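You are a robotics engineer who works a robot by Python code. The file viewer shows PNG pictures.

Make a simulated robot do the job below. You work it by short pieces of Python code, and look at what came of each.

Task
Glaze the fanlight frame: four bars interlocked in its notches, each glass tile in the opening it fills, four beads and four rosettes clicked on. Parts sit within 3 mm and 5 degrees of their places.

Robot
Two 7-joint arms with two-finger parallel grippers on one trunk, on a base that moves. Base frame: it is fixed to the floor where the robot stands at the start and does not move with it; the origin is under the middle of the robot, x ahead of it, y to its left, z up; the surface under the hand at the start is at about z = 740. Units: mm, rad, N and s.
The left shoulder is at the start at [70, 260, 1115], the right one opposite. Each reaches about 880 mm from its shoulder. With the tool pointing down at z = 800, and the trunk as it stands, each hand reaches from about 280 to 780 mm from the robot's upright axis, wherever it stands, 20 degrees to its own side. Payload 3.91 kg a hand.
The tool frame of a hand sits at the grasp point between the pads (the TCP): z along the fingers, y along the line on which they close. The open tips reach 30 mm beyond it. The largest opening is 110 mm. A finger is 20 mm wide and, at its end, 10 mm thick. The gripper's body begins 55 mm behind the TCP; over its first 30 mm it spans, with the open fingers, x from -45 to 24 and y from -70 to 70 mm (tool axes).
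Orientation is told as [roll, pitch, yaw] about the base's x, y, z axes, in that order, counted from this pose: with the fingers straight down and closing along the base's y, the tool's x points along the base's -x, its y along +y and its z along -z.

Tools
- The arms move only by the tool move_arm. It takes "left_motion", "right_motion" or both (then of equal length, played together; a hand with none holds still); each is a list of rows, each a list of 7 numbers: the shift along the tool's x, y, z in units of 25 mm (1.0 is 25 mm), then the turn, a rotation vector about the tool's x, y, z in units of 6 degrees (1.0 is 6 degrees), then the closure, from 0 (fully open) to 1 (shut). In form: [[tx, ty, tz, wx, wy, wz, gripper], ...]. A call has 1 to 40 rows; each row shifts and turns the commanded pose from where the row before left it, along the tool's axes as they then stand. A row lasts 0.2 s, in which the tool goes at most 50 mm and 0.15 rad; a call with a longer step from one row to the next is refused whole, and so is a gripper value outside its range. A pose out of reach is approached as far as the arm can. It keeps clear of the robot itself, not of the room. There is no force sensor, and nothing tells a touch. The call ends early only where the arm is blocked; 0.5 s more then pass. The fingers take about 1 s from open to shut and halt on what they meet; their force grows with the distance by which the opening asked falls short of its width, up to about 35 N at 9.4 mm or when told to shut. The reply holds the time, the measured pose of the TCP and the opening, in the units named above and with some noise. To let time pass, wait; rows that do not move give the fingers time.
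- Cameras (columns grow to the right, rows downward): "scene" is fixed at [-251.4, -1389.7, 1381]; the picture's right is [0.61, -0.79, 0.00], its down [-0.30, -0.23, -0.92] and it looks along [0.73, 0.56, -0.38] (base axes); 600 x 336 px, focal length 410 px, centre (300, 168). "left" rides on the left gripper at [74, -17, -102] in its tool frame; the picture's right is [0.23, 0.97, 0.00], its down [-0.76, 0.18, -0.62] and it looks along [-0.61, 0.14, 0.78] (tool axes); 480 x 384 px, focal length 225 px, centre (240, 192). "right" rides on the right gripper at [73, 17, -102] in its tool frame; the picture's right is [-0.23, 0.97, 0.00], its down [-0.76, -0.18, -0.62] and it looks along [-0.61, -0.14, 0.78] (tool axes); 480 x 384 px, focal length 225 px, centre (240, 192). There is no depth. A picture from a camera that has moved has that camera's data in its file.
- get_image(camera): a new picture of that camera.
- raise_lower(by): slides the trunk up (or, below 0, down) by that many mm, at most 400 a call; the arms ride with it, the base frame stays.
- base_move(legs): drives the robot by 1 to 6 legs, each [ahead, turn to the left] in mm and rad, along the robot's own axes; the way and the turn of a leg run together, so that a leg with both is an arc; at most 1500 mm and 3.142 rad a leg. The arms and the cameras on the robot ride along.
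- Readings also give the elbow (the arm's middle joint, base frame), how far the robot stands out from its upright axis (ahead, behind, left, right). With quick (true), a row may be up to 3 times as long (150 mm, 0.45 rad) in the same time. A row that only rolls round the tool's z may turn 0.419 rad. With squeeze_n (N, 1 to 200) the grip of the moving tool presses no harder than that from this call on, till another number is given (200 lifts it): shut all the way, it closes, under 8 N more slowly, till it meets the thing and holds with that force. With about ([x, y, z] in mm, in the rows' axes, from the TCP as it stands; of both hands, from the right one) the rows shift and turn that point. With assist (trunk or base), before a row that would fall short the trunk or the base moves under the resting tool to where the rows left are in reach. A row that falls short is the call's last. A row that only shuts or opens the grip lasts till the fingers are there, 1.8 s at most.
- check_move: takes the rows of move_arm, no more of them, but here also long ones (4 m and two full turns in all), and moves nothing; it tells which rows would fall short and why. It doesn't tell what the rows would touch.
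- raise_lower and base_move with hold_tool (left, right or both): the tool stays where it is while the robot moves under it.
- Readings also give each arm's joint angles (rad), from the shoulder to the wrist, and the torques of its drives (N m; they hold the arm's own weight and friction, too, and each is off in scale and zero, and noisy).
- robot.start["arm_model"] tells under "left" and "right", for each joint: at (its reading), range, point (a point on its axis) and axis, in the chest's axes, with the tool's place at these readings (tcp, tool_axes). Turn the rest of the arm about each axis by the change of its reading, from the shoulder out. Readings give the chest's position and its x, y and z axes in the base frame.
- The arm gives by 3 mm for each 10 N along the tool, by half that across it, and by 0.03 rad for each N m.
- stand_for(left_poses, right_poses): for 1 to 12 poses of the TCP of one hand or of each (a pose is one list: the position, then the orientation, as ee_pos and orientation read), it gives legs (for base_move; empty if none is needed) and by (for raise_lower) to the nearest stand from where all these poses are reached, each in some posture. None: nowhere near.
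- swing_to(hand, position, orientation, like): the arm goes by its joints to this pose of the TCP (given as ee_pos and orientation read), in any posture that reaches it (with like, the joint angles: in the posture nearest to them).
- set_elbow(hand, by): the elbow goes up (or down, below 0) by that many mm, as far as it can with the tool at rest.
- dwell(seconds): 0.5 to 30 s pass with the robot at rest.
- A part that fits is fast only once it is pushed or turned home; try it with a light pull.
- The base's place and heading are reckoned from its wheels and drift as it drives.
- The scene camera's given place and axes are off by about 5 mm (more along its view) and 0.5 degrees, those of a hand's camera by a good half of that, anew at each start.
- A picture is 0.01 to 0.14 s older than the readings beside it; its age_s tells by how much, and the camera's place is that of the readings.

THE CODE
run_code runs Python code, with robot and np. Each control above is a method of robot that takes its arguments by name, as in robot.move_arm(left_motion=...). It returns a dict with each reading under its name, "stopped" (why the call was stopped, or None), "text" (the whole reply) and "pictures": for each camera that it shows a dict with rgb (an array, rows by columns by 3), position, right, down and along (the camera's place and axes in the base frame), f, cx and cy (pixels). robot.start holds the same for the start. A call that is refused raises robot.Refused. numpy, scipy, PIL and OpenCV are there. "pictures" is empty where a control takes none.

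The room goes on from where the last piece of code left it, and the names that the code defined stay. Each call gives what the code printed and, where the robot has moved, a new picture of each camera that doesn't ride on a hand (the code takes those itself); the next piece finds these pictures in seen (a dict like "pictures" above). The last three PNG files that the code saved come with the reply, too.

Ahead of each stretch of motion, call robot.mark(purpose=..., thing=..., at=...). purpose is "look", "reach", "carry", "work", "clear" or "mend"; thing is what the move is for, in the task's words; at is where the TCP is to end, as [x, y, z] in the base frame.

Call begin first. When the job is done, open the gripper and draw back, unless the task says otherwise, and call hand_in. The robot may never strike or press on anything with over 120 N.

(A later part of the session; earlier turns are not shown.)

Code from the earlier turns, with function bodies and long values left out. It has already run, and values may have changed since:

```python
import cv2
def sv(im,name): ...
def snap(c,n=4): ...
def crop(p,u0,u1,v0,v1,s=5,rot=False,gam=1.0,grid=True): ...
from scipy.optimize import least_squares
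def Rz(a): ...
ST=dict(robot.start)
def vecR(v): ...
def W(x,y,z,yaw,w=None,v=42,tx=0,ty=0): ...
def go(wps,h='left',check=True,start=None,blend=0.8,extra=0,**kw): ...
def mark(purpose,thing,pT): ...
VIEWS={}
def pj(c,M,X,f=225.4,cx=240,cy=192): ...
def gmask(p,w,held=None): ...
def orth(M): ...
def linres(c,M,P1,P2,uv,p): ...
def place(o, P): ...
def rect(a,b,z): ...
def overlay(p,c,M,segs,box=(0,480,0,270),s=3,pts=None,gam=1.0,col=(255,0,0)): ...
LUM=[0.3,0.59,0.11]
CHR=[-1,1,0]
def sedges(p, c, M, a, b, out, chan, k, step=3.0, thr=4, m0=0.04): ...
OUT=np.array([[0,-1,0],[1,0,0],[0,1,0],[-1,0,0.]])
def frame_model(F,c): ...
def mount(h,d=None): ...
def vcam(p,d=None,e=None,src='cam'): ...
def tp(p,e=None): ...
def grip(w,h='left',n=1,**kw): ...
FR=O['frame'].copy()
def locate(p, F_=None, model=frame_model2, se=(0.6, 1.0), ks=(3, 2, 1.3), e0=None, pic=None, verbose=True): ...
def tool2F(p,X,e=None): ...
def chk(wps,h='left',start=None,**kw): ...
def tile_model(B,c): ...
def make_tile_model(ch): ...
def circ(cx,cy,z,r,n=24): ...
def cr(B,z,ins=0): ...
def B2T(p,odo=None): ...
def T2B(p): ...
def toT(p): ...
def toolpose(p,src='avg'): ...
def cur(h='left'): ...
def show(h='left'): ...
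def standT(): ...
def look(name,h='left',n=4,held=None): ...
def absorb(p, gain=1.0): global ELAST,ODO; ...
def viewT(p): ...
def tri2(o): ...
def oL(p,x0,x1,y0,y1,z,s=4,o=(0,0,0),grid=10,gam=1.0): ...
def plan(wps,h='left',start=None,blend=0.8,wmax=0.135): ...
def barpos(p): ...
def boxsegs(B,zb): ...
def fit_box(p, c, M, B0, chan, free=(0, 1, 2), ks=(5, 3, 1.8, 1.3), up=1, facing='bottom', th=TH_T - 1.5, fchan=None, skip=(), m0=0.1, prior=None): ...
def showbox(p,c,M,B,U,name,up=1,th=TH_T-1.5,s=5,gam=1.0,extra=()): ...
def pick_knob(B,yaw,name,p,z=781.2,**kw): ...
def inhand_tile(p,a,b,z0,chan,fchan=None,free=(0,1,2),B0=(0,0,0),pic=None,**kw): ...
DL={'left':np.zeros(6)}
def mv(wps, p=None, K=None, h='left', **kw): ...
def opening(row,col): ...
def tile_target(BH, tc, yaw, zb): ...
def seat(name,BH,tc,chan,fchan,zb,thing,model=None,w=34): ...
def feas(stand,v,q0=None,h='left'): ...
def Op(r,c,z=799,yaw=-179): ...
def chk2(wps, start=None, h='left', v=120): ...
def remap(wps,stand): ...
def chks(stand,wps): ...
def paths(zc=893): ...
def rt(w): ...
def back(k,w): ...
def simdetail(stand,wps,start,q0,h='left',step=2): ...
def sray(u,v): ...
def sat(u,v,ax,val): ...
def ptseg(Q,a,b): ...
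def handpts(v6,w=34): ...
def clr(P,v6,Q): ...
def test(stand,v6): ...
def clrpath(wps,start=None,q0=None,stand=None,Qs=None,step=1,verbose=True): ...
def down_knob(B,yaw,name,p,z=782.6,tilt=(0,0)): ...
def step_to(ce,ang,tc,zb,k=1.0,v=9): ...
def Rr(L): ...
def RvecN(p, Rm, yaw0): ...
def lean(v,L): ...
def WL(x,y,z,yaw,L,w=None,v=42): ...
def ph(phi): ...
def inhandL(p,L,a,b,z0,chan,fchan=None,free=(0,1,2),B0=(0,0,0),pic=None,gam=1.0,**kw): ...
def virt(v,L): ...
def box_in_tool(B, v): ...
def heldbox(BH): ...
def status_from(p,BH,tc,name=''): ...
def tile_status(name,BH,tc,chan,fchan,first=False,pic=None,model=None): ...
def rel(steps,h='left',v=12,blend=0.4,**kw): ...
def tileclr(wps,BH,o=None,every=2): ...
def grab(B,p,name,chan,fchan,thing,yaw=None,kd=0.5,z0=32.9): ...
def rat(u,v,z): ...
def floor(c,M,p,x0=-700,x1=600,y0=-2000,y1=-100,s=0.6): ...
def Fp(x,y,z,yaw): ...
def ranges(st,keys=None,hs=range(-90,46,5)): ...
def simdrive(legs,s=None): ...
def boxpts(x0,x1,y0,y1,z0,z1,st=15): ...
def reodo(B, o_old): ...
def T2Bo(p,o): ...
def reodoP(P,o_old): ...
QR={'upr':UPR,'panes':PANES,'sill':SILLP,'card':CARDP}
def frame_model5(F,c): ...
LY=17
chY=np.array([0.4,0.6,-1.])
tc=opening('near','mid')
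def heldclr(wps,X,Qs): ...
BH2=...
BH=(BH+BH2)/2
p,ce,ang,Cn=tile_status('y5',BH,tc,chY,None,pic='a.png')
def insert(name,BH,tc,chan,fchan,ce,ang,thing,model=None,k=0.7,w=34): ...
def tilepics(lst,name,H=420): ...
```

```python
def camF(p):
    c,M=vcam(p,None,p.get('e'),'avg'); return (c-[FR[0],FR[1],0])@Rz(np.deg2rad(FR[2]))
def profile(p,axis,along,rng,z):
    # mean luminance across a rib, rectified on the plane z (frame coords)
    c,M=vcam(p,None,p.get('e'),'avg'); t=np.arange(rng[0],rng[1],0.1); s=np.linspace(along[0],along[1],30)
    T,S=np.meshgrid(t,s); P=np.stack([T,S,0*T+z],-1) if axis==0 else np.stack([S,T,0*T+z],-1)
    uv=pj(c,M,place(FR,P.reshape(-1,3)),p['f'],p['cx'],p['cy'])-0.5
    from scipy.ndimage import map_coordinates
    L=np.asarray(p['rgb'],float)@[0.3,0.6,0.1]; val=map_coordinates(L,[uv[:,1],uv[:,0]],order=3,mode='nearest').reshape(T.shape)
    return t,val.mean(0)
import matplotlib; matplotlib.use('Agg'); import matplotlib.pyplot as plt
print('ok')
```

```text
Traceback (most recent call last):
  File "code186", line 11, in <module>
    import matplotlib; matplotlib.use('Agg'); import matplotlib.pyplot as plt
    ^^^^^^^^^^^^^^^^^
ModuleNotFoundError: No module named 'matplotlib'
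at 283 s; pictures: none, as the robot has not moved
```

```python
def plotp(curves,name,W_=1300,H_=260):
    rows=[]
    for lab,t,v in curves:
        im=np.full((H_,W_,3),255,np.uint8); X=(t-t[0])/(t[-1]-t[0])*(W_-20)+10
        for x in range(int(np.ceil(t[0])),int(t[-1])+1):
            xx=int((x-t[0])/(t[-1]-t[0])*(W_-20)+10); cv2.line(im,(xx,0),(xx,H_),(215,215,215),1); cv2.putText(im,str(x),(xx-12,H_-4),0,0.38,(0,0,200),1)
        Y=H_-20-(v-v.min())/(np.ptp(v)+1e-6)*(H_-45)
        cv2.polylines(im,[np.c_[X,Y].astype(np.int32)],False,(200,0,0),2); cv2.putText(im,lab,(10,16),0,0.5,(0,0,0),1); rows.append(im)
    sv(np.vstack(rows),name)
cv=[]
for k,al in [('pk5',(-20,20)),('pk6s',(-20,20)),('p6',(10,50)),('g6',(-45,0)),('cy3',(-40,40))]:
    p_=VIEWS[k]; t,v=profile(p_,1,al,(-153,-120),766.7); cv.append((k+str(np.round(camF(p_),1)),t,v))
plotp(cv,'a.png',H_=200)
cv=[]
for k,al in [('r5h',(-40,10)),('r6hs',(-40,10)),('b6',(-30,30)),('cy5',(-10,40)),('cy3',(-40,40))]:
    p_=VIEWS[k]; t,v=profile(p_,1,al,(120,153),766.7); cv.append((k+str(np.round(camF(p_),1)),t,v))
plotp(cv,'b.png',H_=200)
cv=[]
for k,al,rg in [('o4',(-40,60),(83,116)),('pk5',(-10,60),(83,116)),('cy5',(-30,40),(83,116)),('y5',(40,80),(-116,-83)),('g6',(-30,40),(-116,-83))]:
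    p_=VIEWS[k]; t,v=profile(p_,0,al,rg,766.7); cv.append((k+str(np.round(camF(p_),1)),t,v))
plotp(cv,'c.png',H_=200)
```

```text
at 283 s; pictures: a.png, b.png, c.png
```

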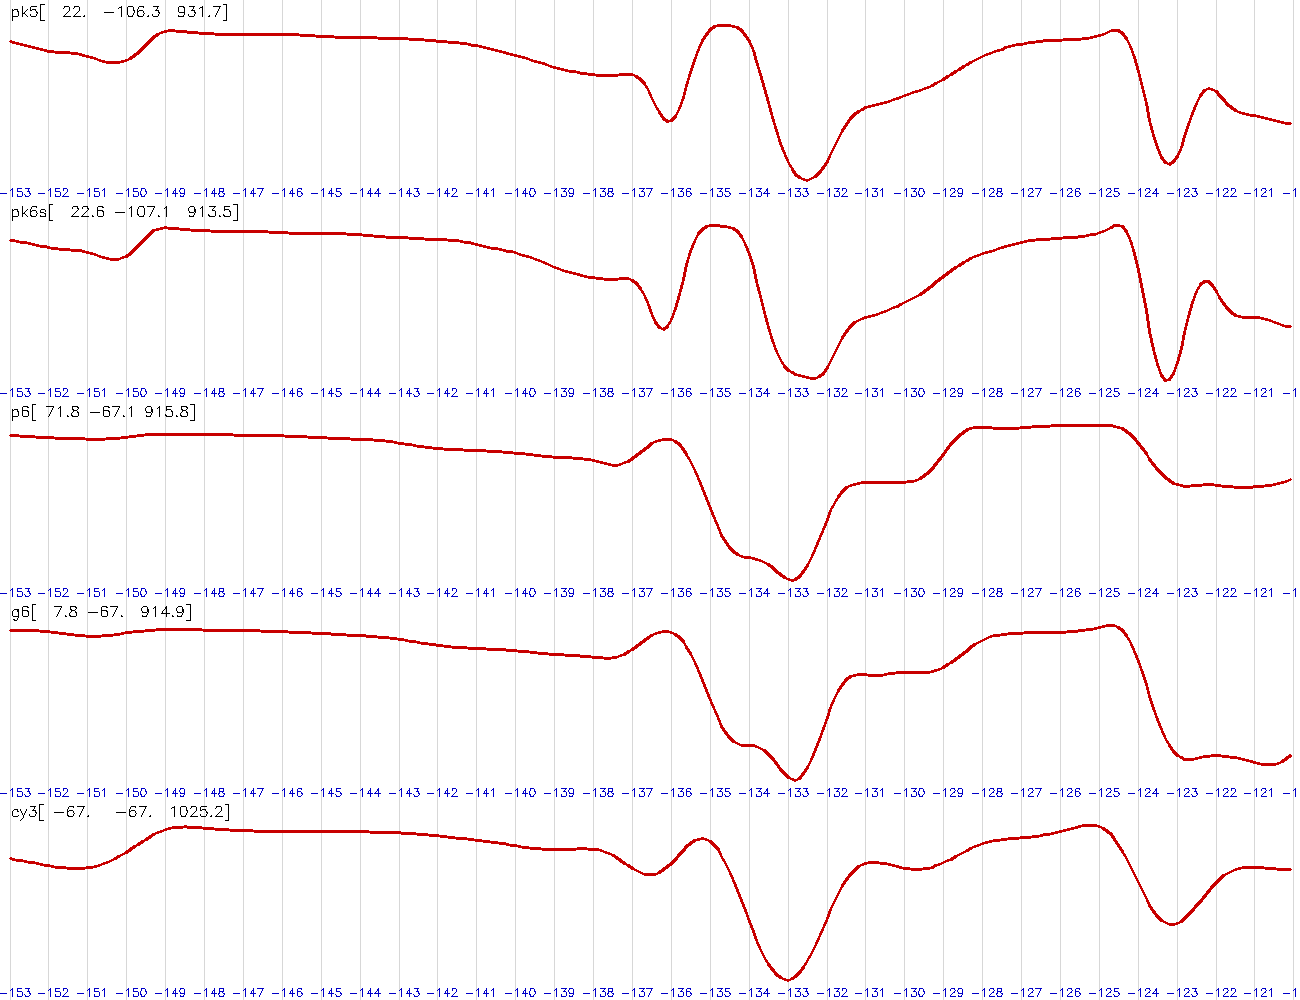

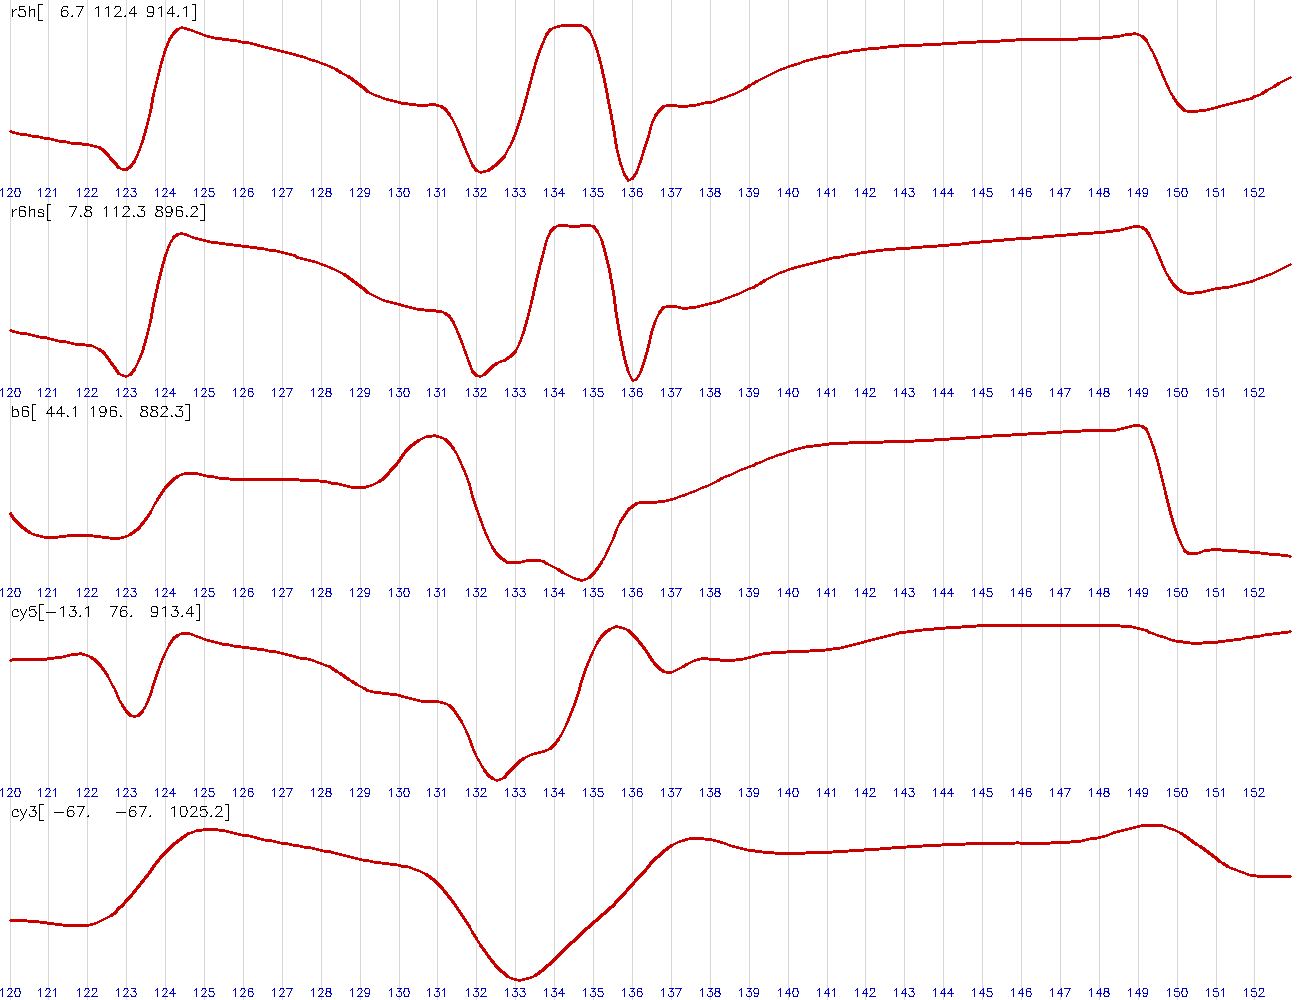

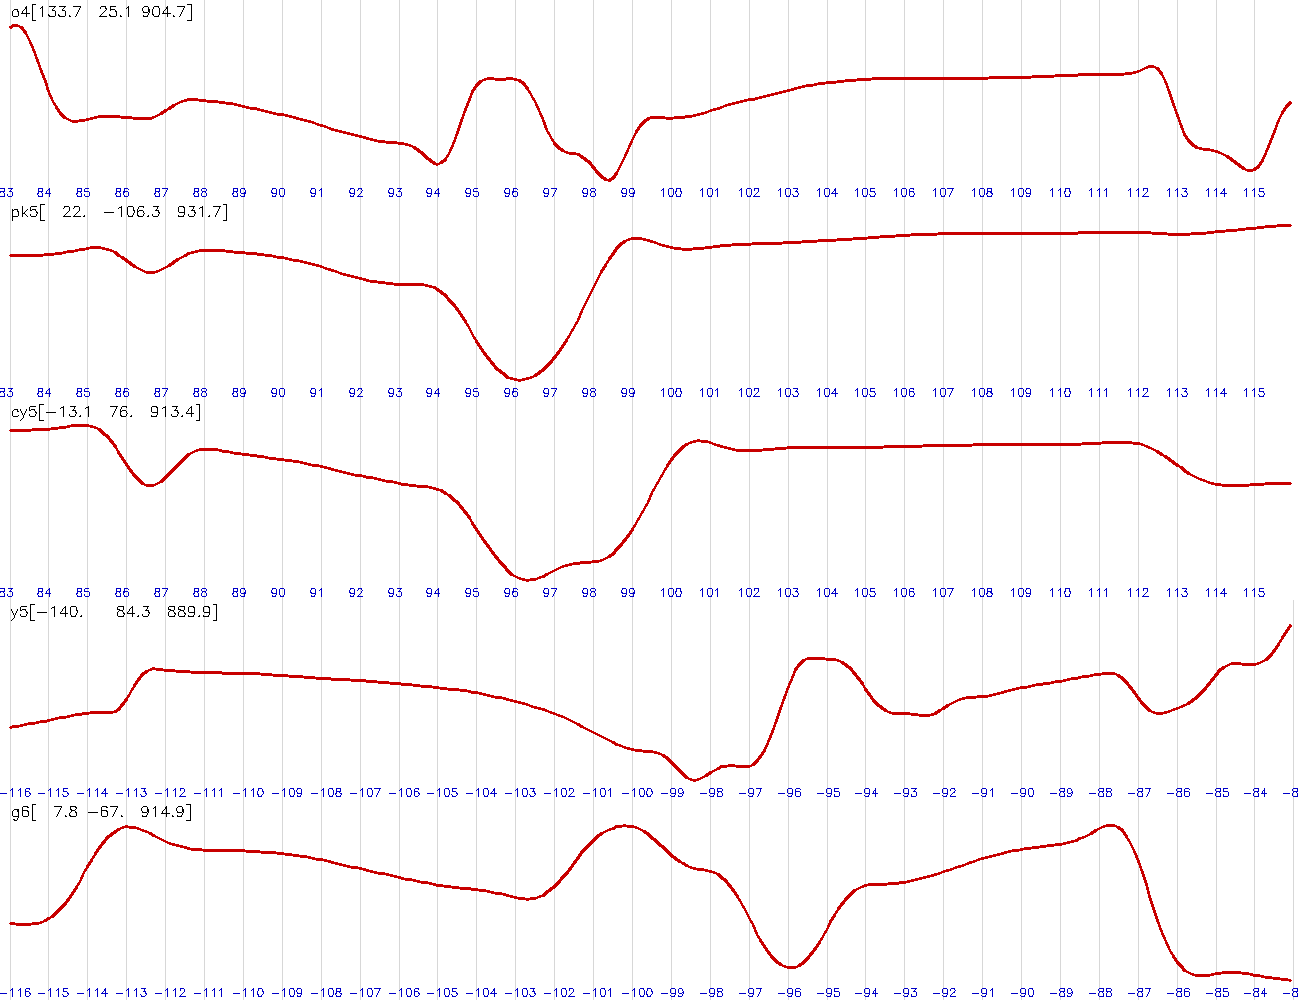

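```python
print(CHR,LUM)
def bead_segs(B,c,up=1,zbot=None):
    S=[]; Rm=Rz(np.deg2rad(B[2]))
    for (p1,p2),n in zip(rect(B[4],B[5],B[3]),OUT):
        p1,p2,n=place(B,p1),place(B,p2),Rm@n; vis=(c-p1)@n/abs(c[2]-B[3])
        S.append((p1,p2,n,LUM if vis>0.13 else (CHR if vis<0.0 else None)))
    return S
def fit_bead(views,B0,free=(0,1,2,3,4,5),ks=(4,2.5,1.5,1.2),pic=None):
    B=np.array(B0,float); free=list(free); CM=[vcam(VIEWS[k],None,VIEWS[k].get('e'),'avg') for k in views]
    for kk in ks:
        U=[[sedges(VIEWS[k],c,M,s[0],s[1],s[2],s[3],kk,step=2.5,thr=3,m0=0.03) if s[3] is not None else np.zeros((0,2)) for s in bead_segs(B,c)] for k,(c,M) in zip(views,CM)]
        def f(x,parts=False):
            Bx=B.copy(); Bx[free]=x; r=[[linres(c,M,s[0],s[1],u,VIEWS[k]) if len(u) else np.zeros(0) for s,u in zip(bead_segs(Bx,c),Uk)] for k,(c,M),Uk in zip(views,CM,U)]
            return r if parts else np.concatenate([q/np.sqrt(max(1,len(q)/10)) for rr in r for q in rr]+[(x-np.array(B0)[free])*0.02])
        s_=least_squares(f,B[free],loss='soft_l1',f_scale=0.15); B[free]=s_.x
    print('bead',B)
    for k,rr in zip(views,f(s_.x,True)): print('   ',k,[(len(r),round(float(np.median(r)),2),round(float(np.std(r)),2)) if len(r) else None for r in rr])
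    if pic:
        c,M=CM[0]; sv(overlay(VIEWS[views[0]],c,M,[s[:2] for s in bead_segs(B,c)],pts=np.vstack(U[0])),pic)
    return B
B1=fit_bead(['cy3','g5','g6','g7','p5','p6','pk4','pk5','y4','y5','m1'],[606,-837,-0.7,749,149.5,16],pic='a.png')
```

```text
[-1, 1, 0] [0.3, 0.59, 0.11]
bead [ 607.31 -834.42   -0.87  748.21  149.82   16.15]
    cy3 [(69, 0.14, 0.13), (8, -0.01, 0.03), (70, 0.06, 0.11), None]
    g5 [(74, -0.03, 0.1), None, (91, 0.05, 0.07), (9, -0.06, 0.1)]
    g6 [(60, 0.13, 0.09), None, (84, -0.11, 0.04), (10, -0.01, 0.06)]
    g7 [(55, -0.2, 0.08), None, (79, 0.07, 0.16), (11, 0.69, 0.07)]
    p5 [(81, 0.11, 0.06), None, (102, -0.04, 0.03), None]
    p6 [(76, 0.12, 0.11), None, (100, -0.05, 0.07), None]
    pk4 [(76, 0.02, 0.08), None, (79, -0.08, 0.18), None]
    pk5 [(76, -0.13, 0.1), None, (77, 0.01, 0.17), None]
    y4 [(29, 0.01, 0.12), None, (32, 0.14, 0.11), (4, -0.34, 0.33)]
    y5 [(1, 0.1, 0.0), None, (23, 0.06, 0.06), (4, -0.35, 0.3)]
    m1 [(60, -0.12, 0.07), None, (67, 0.31, 0.08), None]
at 283 s; pictures: a.png
```

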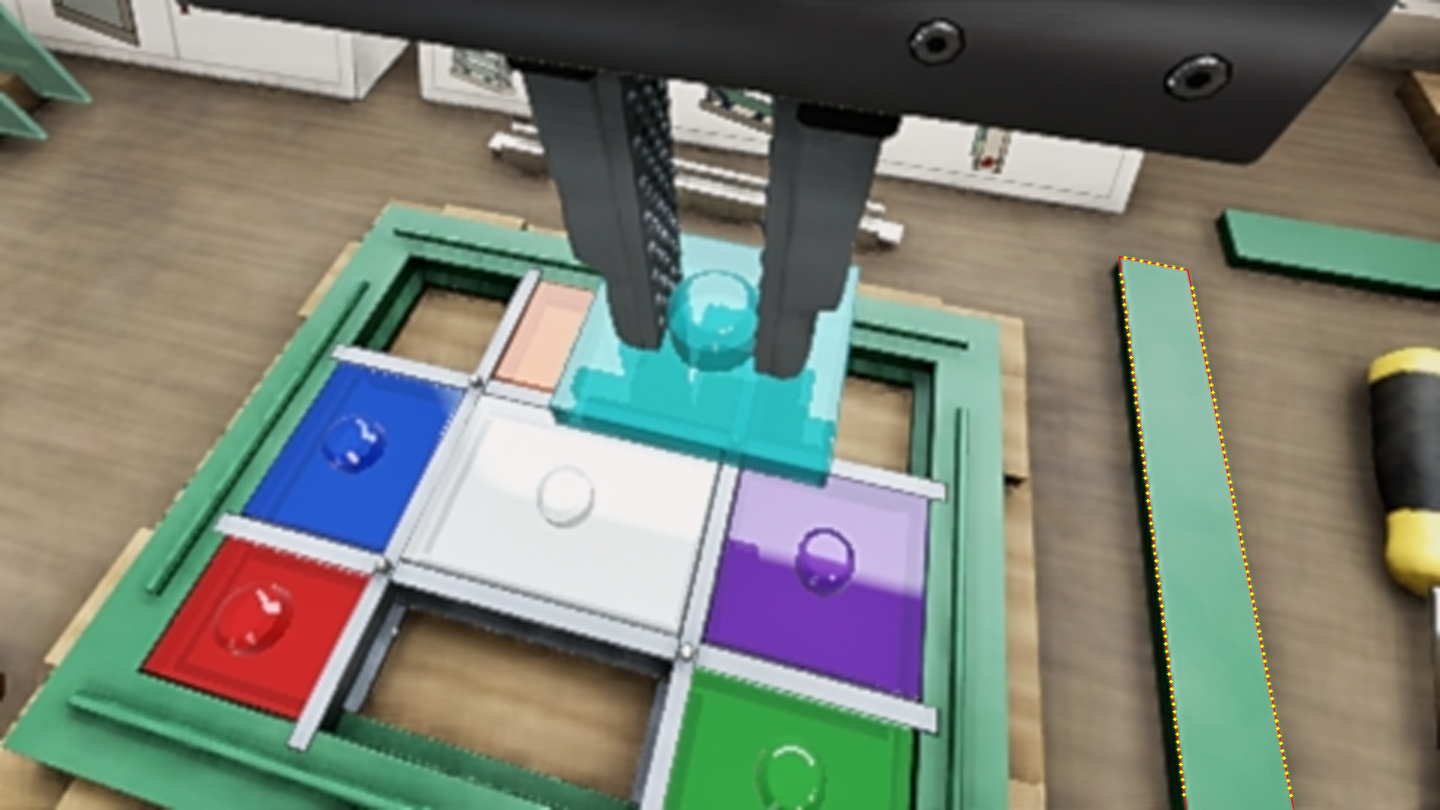

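```python
a=cur(); av=virt(a,LY); LEAN=0
g1=place(B1,[18,0,0]); yw=B1[2]
wps=[WL(a[0],a[1],a[2]+30,av[3],LY,v=22),WL(560,-710,850,-30,8,w=46),W(g1[0]-4,g1[1]+8,828,yw),W(g1[0],g1[1],800,yw,v=22)]
full=wps+[W(g1[0],g1[1],772,yw)]; print(chk(full)); o=clrpath(full,Qs=QR)
mark('reach','long bead',[g1[0],g1[1],772])
r=mv(wps,extra=1)
p=look('d_b1'); locate(p,se=(3,3,0.9,1.2,1.2,5),ks=(5,2.5,1.5),model=frame_model5,pic='a.png'); print(tp(p,p['e']),DL)
B=fit_bead(['d_b1'],B1,free=(1,2,3),ks=(3,1.5,1.2),pic='b.png')
```

```text
(13, 'every row is in reach')
bad [] maxq2 1.21 margin [1.26, 0.69, 0.49, 0.46, 0.35, 1.87, 0.28] wall 841
   {'upr': [499, 293, 286, 294, 267], 'panes': [420, 216, 166, 145, 130], 'sill': [452, 335, 332, 343, 347], 'card': [376, 242, 205, 160, 147]} end q [1.55, 0.29, -2.05, 1.67, -1.09, -0.07, 2.67] P [[518, -658, 1148], [630, -832, 1039], [625, -835, 962]]
rows 14 err [-0.66, -1.65, -0.1, -0.39, 0.0, 0.17]
left t 285.9 T [ 624.65 -836.34  799.9    -1.25    0.      0.17] w 45.9 q [1.529, 0.328, -1.902, 1.703, -1.234, -0.082, 2.669] elb [ 511. -648. 1148.] chest 1171.5
locate e [ 1.74 -0.32 -1.44  0.01 -0.79 -0.37] sd [0.23 0.23 0.33 1.08 1.08 1.22] n 276 med|r| 0.18
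[ 626.78 -835.62  799.03   -1.21   -0.07    0.06] {'left': array([ 0.46,  1.15,  0.07,  0.27, -0.  , -0.12])}
bead [ 607.31 -833.58   -0.74  748.41  149.82   16.15]
    d_b1 [None, None, (95, 0.02, 0.09), None]
at 286 s; pictures: scene, a.png, b.png
```

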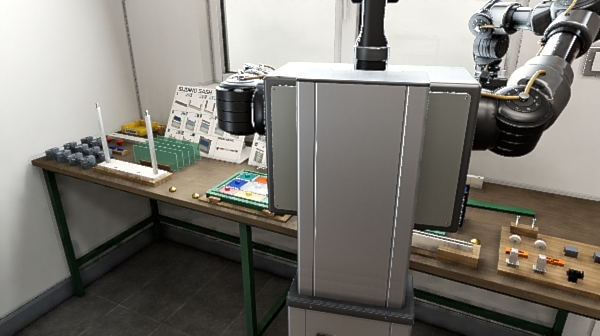

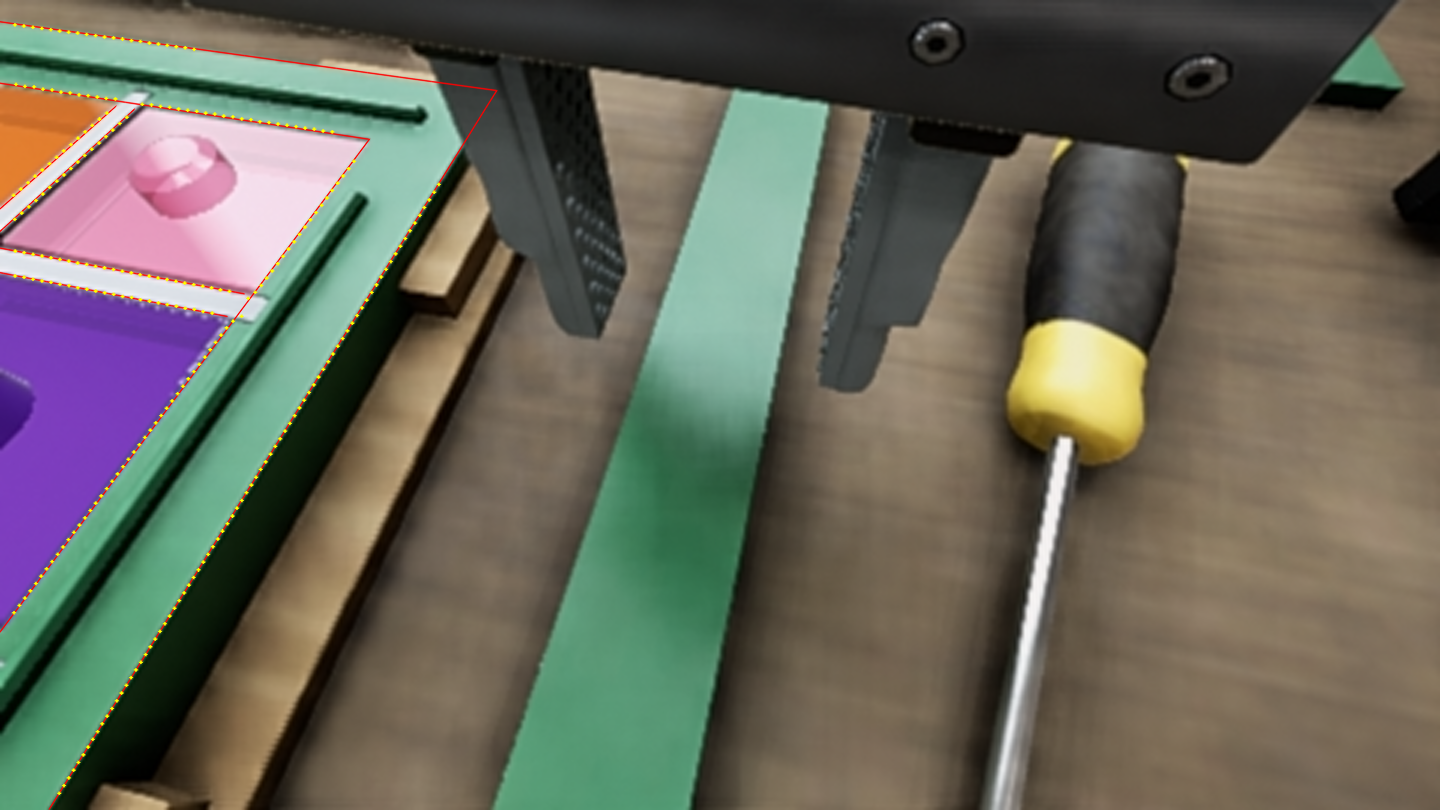

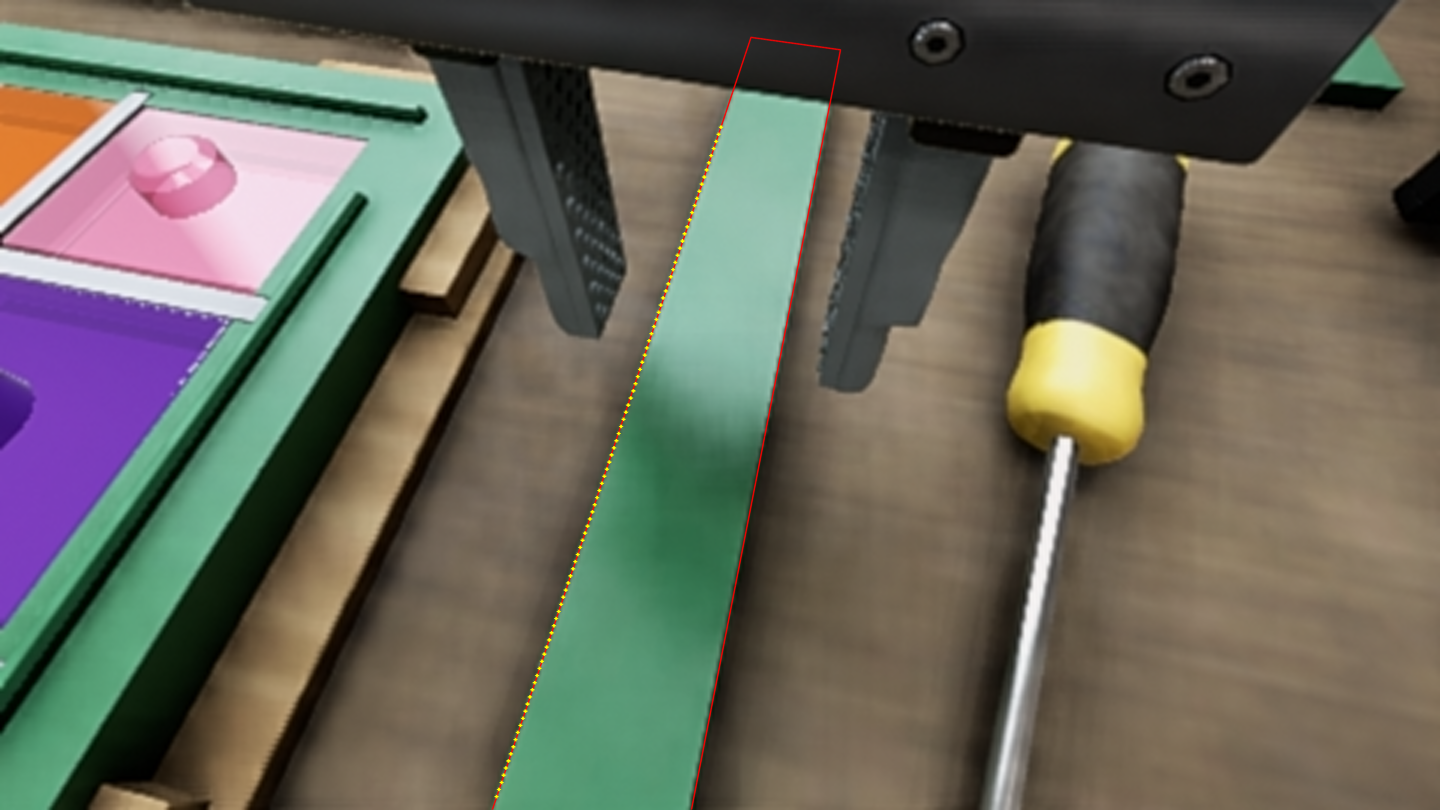

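```python
def bead_segs(B,c,up=1,zbot=None):
    S=[]; Rm=Rz(np.deg2rad(B[2]))
    for (p1,p2),n in zip(rect(B[4],B[5],B[3]),OUT):
        p1,p2,n=place(B,p1),place(B,p2),Rm@n; vis=(c-p1)@n/abs(c[2]-B[3])
        S.append((p1,p2,n,LUM if vis>0.13 else (CHR if vis<0.05 else None)))
    return S
def model_b1(F,c): return frame_model5(F,c)+bead_segs(B1,c)
locate(p,se=(3,3,0.9,1.2,1.2,5),ks=(2.5,1.5),e0=p['e'],model=model_b1); a=tp(p,p['e']); print(a)
a=a+DL['left']*0.4
go([W(g1[0],g1[1],786,yw,v=14),W(g1[0],g1[1],772,yw,v=10)],start=a,blend=0.5,check=False,extra=1)
q=look('d_b1b'); locate(q,se=(2,2,0.9,1.2,1.2,3),ks=(3,2,1.3),e0=p['e'],model=model_b1,pic='a.png'); v=tp(q,q['e']); print(v); print(box_in_tool(B1,v))
```

```text
locate e [ 1.39 -1.17 -0.47 -1.47  0.91 -0.62] sd [0.17 0.08 0.16 0.91 0.98 0.98] n 431 med|r| 0.24
[ 626.43 -836.47  800.     -1.23   -0.15    0.16]
rows 5 err [-1.54, 1.64, 0.8, 0.13, 0.0, 0.06]
left t 287.1 T [ 623.77 -833.06  772.8    -0.74    0.      0.06] w 45.9 q [1.477, 0.326, -1.918, 1.665, -1.204, -0.12, 2.639] elb [ 514. -645. 1128.] chest 1171.5
locate e [ 0.84 -0.85  0.5  -1.46  0.79  1.19] sd [0.15 0.06 0.14 0.86 0.98 0.96] n 352 med|r| 0.2
[ 624.7  -833.88  773.76   -0.71   -0.1     0.18]
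[ 17.3   -0.71   0.16  25.61 149.82  16.15]
at 287 s; pictures: scene, a.png
```

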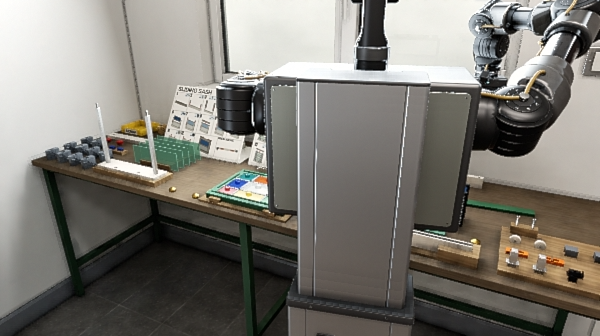

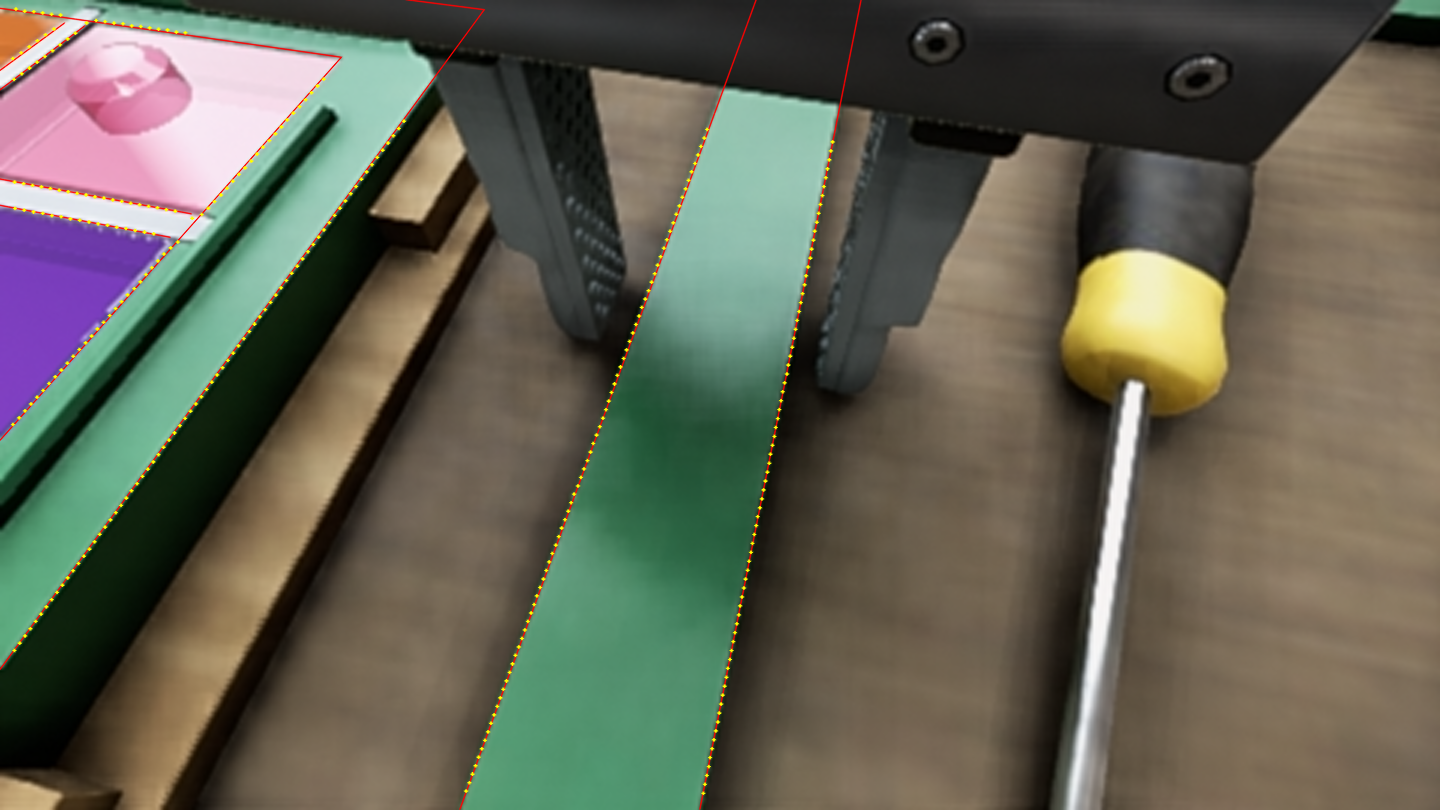

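```python
rel([(0.4,-0.4,-2.0,0)],v=6); grip(0)
q=look('d_b1c'); locate(q,se=(2,2,0.9,1.2,1.2,3),ks=(3,2,1.3),e0=VIEWS['d_b1b']['e'],model=frame_model5); print(box_in_tool(B1,tp(q,q['e'])))
locate(q,se=(2,2,0.9,1.2,1.2,3),ks=(2,1.3),e0=q['e'],model=model_b1); E=box_in_tool(B1,tp(q,q['e'])); print(E)
def inhand_bead(p,B0,free=(1,2),ks=(3,2,1.3),pic=None,chans=None,skip=()):
    c,M=mount('left'); c,M=Rr(LEAN)@c,Rr(LEAN)@M; q=dict(p); q['mask']=gmask(p,p['w']); B=np.array(B0,float); free=list(free)
    for kk in ks:
        S=bead_segs(B,c); U=[np.zeros((0,2)) if i in skip else sedges(q,c,M,s[0],s[1],s[2],(CHR if s[3] is None else s[3]) if chans is None else chans[i],kk,step=2.5,thr=2.5,m0=0.02) for i,s in enumerate(S)]
        def f(x,parts=False):
            Bx=B.copy(); Bx[free]=x; r=[linres(c,M,s[0],s[1],u,q) if len(u) else np.zeros(0) for s,u in zip(bead_segs(Bx,c),U)]
            return r if parts else np.concatenate(r+[(x-np.array(B0)[free])*0.05])
        s_=least_squares(f,B[free],loss='soft_l1',f_scale=0.2); B[free]=s_.x
    print('in hand',B,[(len(r),round(float(np.median(r)),2),round(float(np.std(r)),2)) if len(r) else None for r in f(s_.x,True)])
    if pic: sv(overlay(q,c,M,[s[:2] for s in bead_segs(B,c)],pts=np.vstack(U)),pic)
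    return B
BD=inhand_bead(q,E,pic='a.png'); BD2=inhand_bead(q,E,free=(1,2,3))
```

```text
rows 2 err [-0.51, -0.5, -0.8, 0.0, 0.0, 0.06]
left t 287.9 T [ 623.66 -833.95  770.     -0.74    0.      0.06] w 45.9 q [1.471, 0.326, -1.918, 1.662, -1.201, -0.126, 2.637] elb [ 511. -649. 1124.] chest 1171.5
left t 289.1 T [ 623.87 -833.49  769.9    -0.8    -0.11    0.06] w 31.5 q [1.471, 0.326, -1.918, 1.662, -1.199, -0.126, 2.634] elb [ 511. -648. 1127.] chest 1171.5
locate e [ 1.14  0.16 -0.68  0.22 -0.62  2.73] sd [0.23 0.28 0.32 1.09 1.08 1.34] n 190 med|r| 0.12
[ 17.66  -1.63   0.21  22.11 149.82  16.15]
locate e [ 1.15  0.16 -0.68  0.22 -0.61  2.73] sd [0.23 0.28 0.32 1.09 1.08 1.34] n 190 med|r| 0.12
[ 17.66  -1.63   0.21  22.11 149.82  16.15]
in hand [ 17.66   0.26  -0.1   22.11 149.82  16.15] [(53, 0.12, 0.13), None, (71, 0.08, 0.09), None]
in hand [ 17.66   0.31  -0.09  22.44 149.82  16.15] [(53, -0.01, 0.13), None, (71, -0.0, 0.09), None]
at 289 s; pictures: scene, a.png
```

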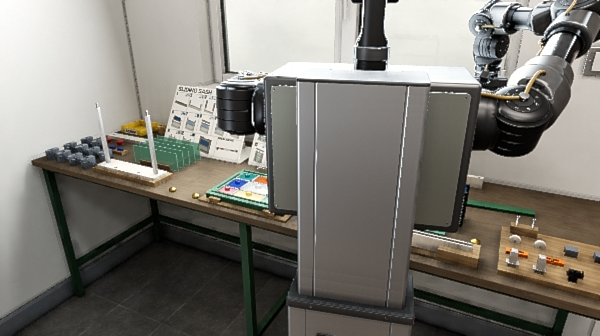

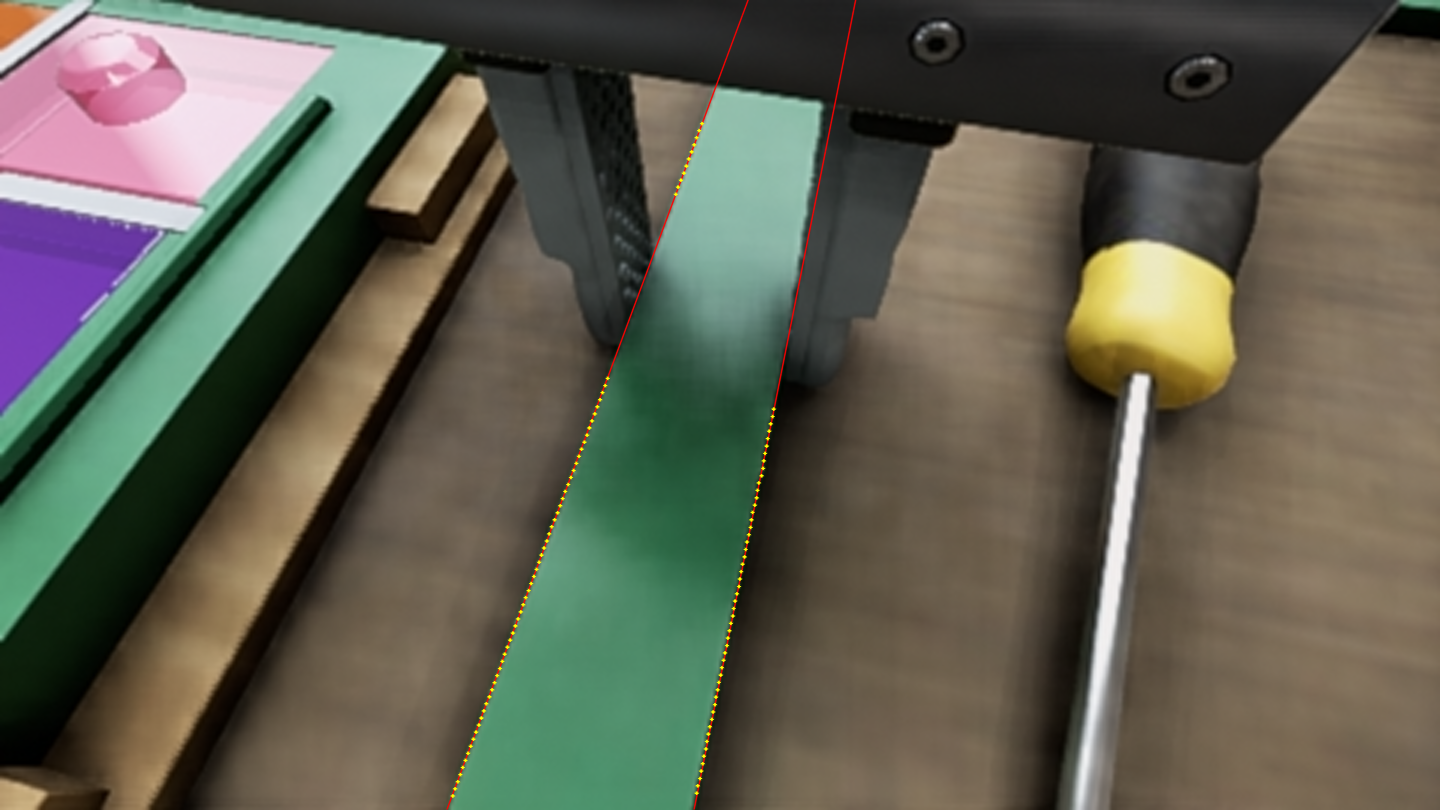

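```python
TH_B=10.1
BD=np.array([17.45,0.28,-0.1,22.5,149.82,16.15])
RIB={'near':(-96.9,0),'far':(96.9,0),'left':(0,133.68),'right':(0,-133.68)}
def bead_target(BD,tc,yaw,zb):
    y=yaw+FR[2]+BD[2]; Rm=vecR([0,0,0,y,0,0]); c=place(FR,[tc[0],tc[1],zb]); return np.r_[c-Rm@[BD[0],BD[1],BD[3]+TH_B],y]
def beadbox(BD): return [np.vstack([cr(BD,BD[3]),cr(BD,BD[3]+TH_B)])@Rr(LEAN)]
def beadmask(BD):
    B=BD.copy(); x0,x1=max(BD[0]-BD[4],-160),min(BD[0]+BD[4],110); B[0]=(x0+x1)/2; B[4]=(x1-x0)/2; return beadbox(B)
def bead_from(p,BD,tc,name=''):
    E=tool2F(p,(place(BD,[[-BD[4],0,BD[3]+TH_B],[BD[4],0,BD[3]+TH_B],[0,-BD[5],BD[3]+TH_B],[0,BD[5],BD[3]+TH_B]]))@Rr(LEAN)); ce=E[:2].mean(0); d=E[1]-E[0]; ang=(np.rad2deg(np.arctan2(d[1],d[0]))+45)%90-45
    print(name,'off',ce[:2]-tc,'ang %.2f'%ang,'z ends',E[:2,2],'sides',E[2:,2],'w',ST['left_width']); return ce,ang,E
def bead_status(name,BD,tc,first=False,pic=None,model=None):
    p=look(name,held=beadmask(BD)); model=frame_model5 if model is None else model
    if first: locate(p,se=(6,6,0.6,1,1,10),ks=(9,6,3),model=frame_model if model is frame_model5 else model); locate(p,se=(6,6,0.9,1.2,1.2,10),ks=(2.5,1.5),e0=p['e'],model=model,pic=pic)
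    else: locate(p,se=(1.5,1.5,0.9,2,2,3),ks=(2.5,1.5),model=model,pic=pic)
    return (p,*bead_from(p,BD,tc,name))
tc=np.array(RIB['near']); t=bead_target(BD,tc,-90,782); print(t)
a=cur(); DL['left']=np.zeros(6)
wps=[W(a[0],a[1],a[2]+40,a[3],v=20),W(600,-800,838,-14),W(t[0]+10,t[1]-20,840,t[3]+3),W(*t,v=18)]
print(chk(wps)); o=clrpath(wps,Qs=QR)
JIG=boxpts(465,548,-1380,-985,738,802,25); heldclr(wps,np.array([[x,y,32] for x in np.linspace(-132,167,12) for y in (-16,16)]),dict(QR,jig=JIG))
mark('carry','long bead',bead_target(BD,tc,-90,766.7))
r=mv(wps,extra=1)
p,ce,ang,E=bead_status('d_b1h',BD,tc,first=True,pic='a.png')
BD2=inhand_bead(p,BD,pic='b.png')
```

```text
[ 479.14 -626.12  814.6   -89.32]
(17, 'every row is in reach')
bad [] maxq2 1.01 margin [1.23, 0.7, 0.46, 0.39, 0.27, 1.84, 0.29] wall 861
   {'upr': [501, 295, 288, 296, 269], 'panes': [420, 216, 167, 147, 131], 'sill': [452, 336, 333, 344, 347], 'card': [376, 241, 205, 160, 147]} end q [1.62, 1.01, -2.02, 2.08, -1.2, -0.17, 0.79] P [[324, -476, 1170], [488, -617, 1081], [479, -626, 1005]]
{'upr': 235, 'panes': 169, 'sill': 312, 'card': 33, 'jig': 137}
rows 18 err [-0.73, -0.98, 2.6, 0.12, 0.17, 0.0]
left t 292.7 T [ 478.41 -627.1   817.2   -89.2     0.17    0.  ] w 31.5 q [1.696, 0.99, -2.128, 2.093, -1.143, -0.162, 0.812] elb [ 331. -477. 1184.] chest 1171.2
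locate e [-0.22 -0.   -0.04  0.01  0.05 -1.52] sd [0.83 6.   0.55 0.99 0.97 4.44] n 60 med|r| 0.1
locate e [ 0.92 -0.18 -0.28  0.24  1.77  1.44] sd [0.09 0.09 0.19 0.97 0.89 0.63] n 294 med|r| 0.15
d_b1h off [ 0.17 -1.32] ang 0.12 z ends [783.94 784.88] sides [784.45 784.37] w 31.5
in hand [ 17.45   0.03   0.09  22.5  149.82  16.15] [(53, 0.33, 0.14), None, (61, 0.31, 0.13), None]
at 293 s; pictures: scene, a.png, b.png
```

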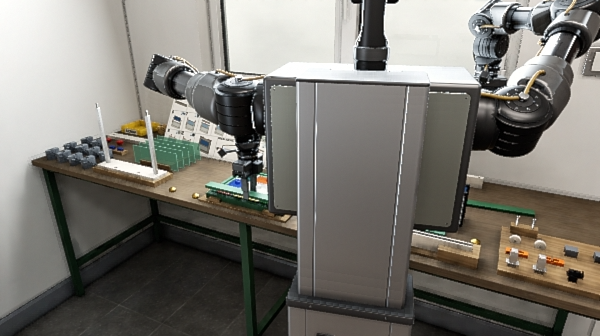

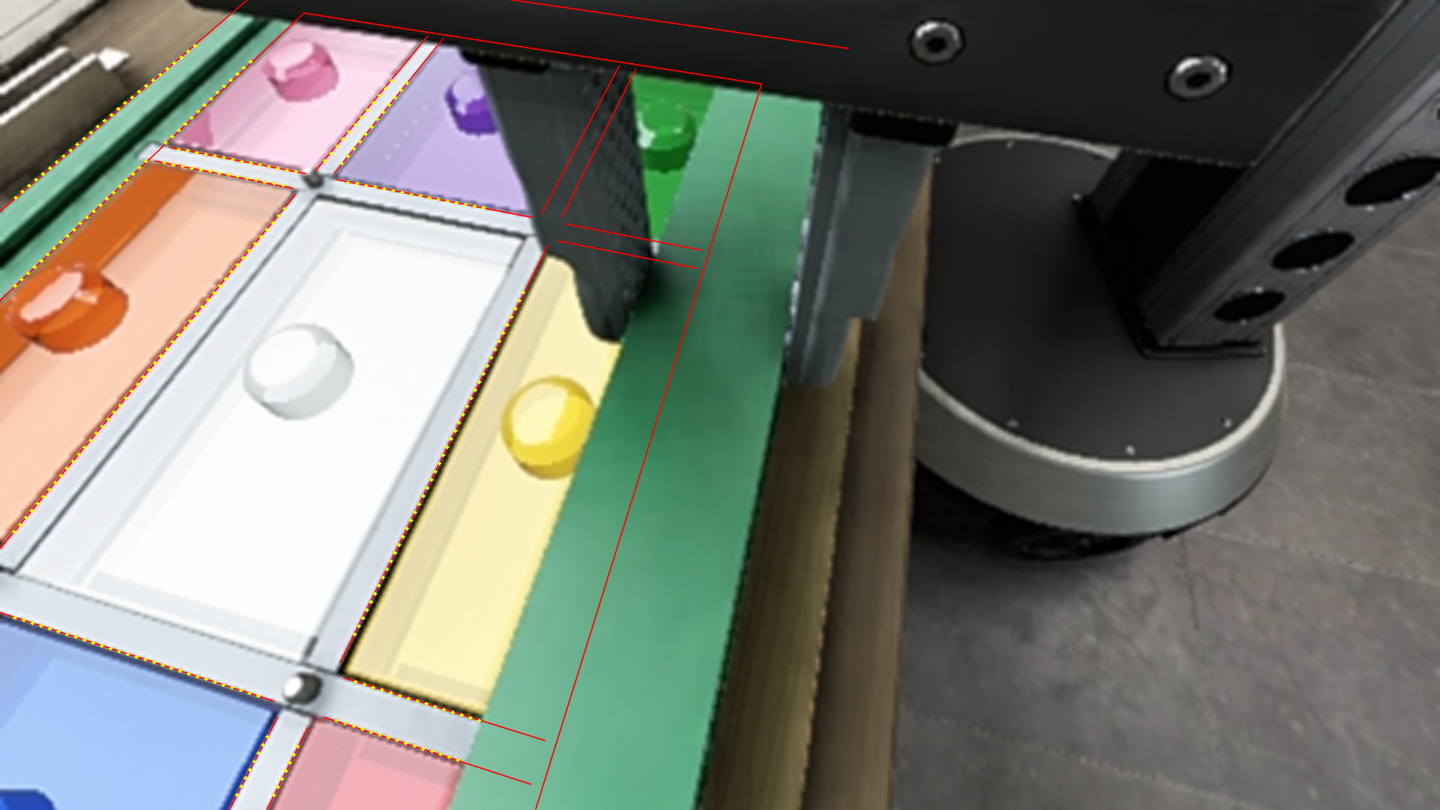

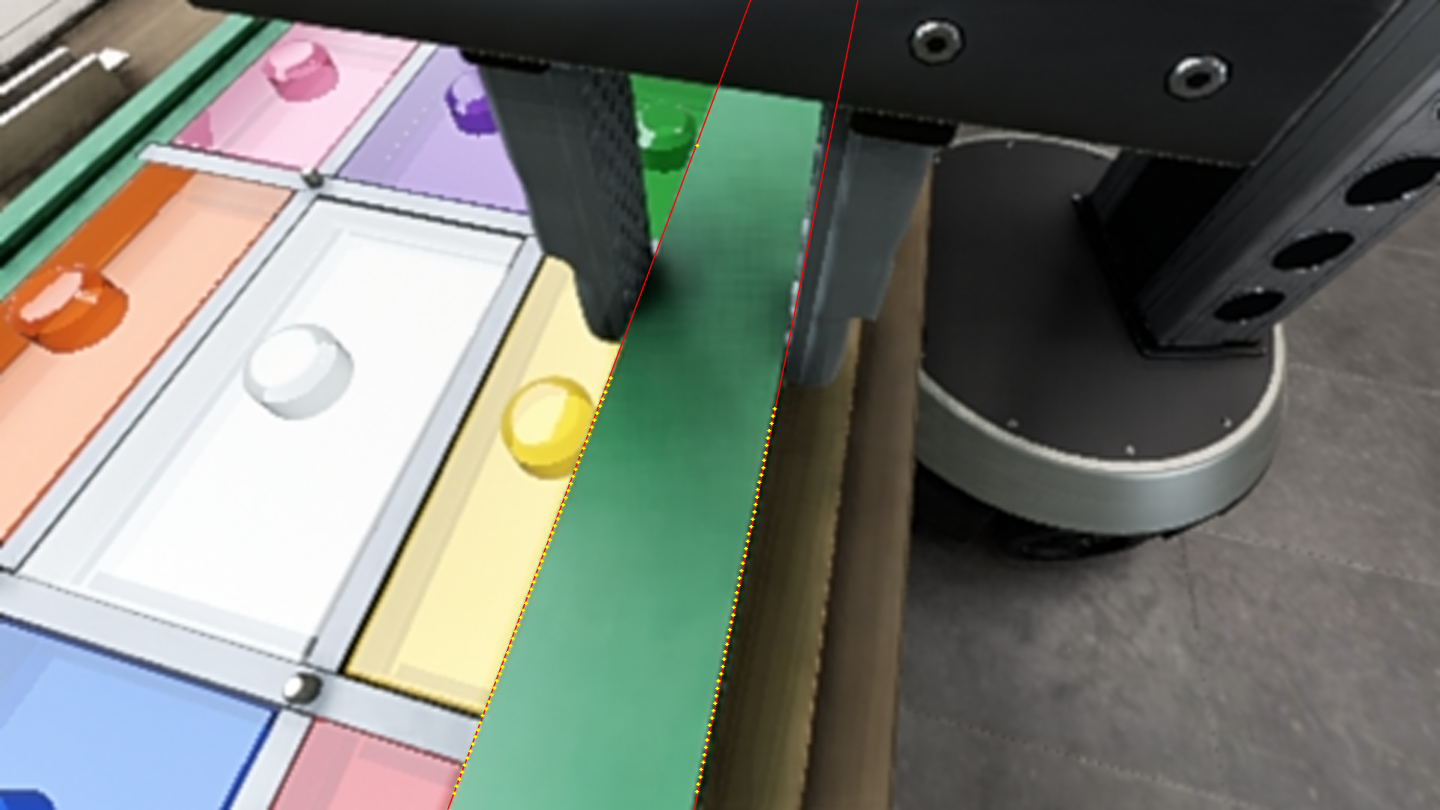

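```python
BD=(BD+BD2)/2; ce,ang,E=bead_from(p,BD,tc); absorb(p)
step_to(ce,ang,tc,776,k=0.85,v=8)
p,ce,ang,E=bead_status('d_b1i',BD,tc,pic='a.png')
sn=snap('scene',10); sv(crop(sn,195,285,160,225,12,rot=False),'b.png')
```

```text
off [ 0.04 -1.32] ang 0.03 z ends [783.94 784.88] sides [784.45 784.37] w 31.5
rows 3 err [0.14, 1.94, -2.09, 0.08, 0.17, 0.0]
left t 293.6 T [ 479.42 -624.23  806.7   -89.06    0.17    0.  ] w 31.5 q [1.672, 0.991, -2.131, 2.073, -1.126, -0.176, 0.794] elb [ 331. -481. 1178.] chest 1171.2
locate e [-0.45 -0.59  0.53  0.03  3.28 -0.64] sd [0.09 0.09 0.21 1.27 1.07 0.65] n 284 med|r| 0.13
d_b1i off [-0.54  0.93] ang 0.16 z ends [774.98 776.22] sides [775.66 775.54] w 31.5
at 294 s; pictures: scene, a.png, b.png
```

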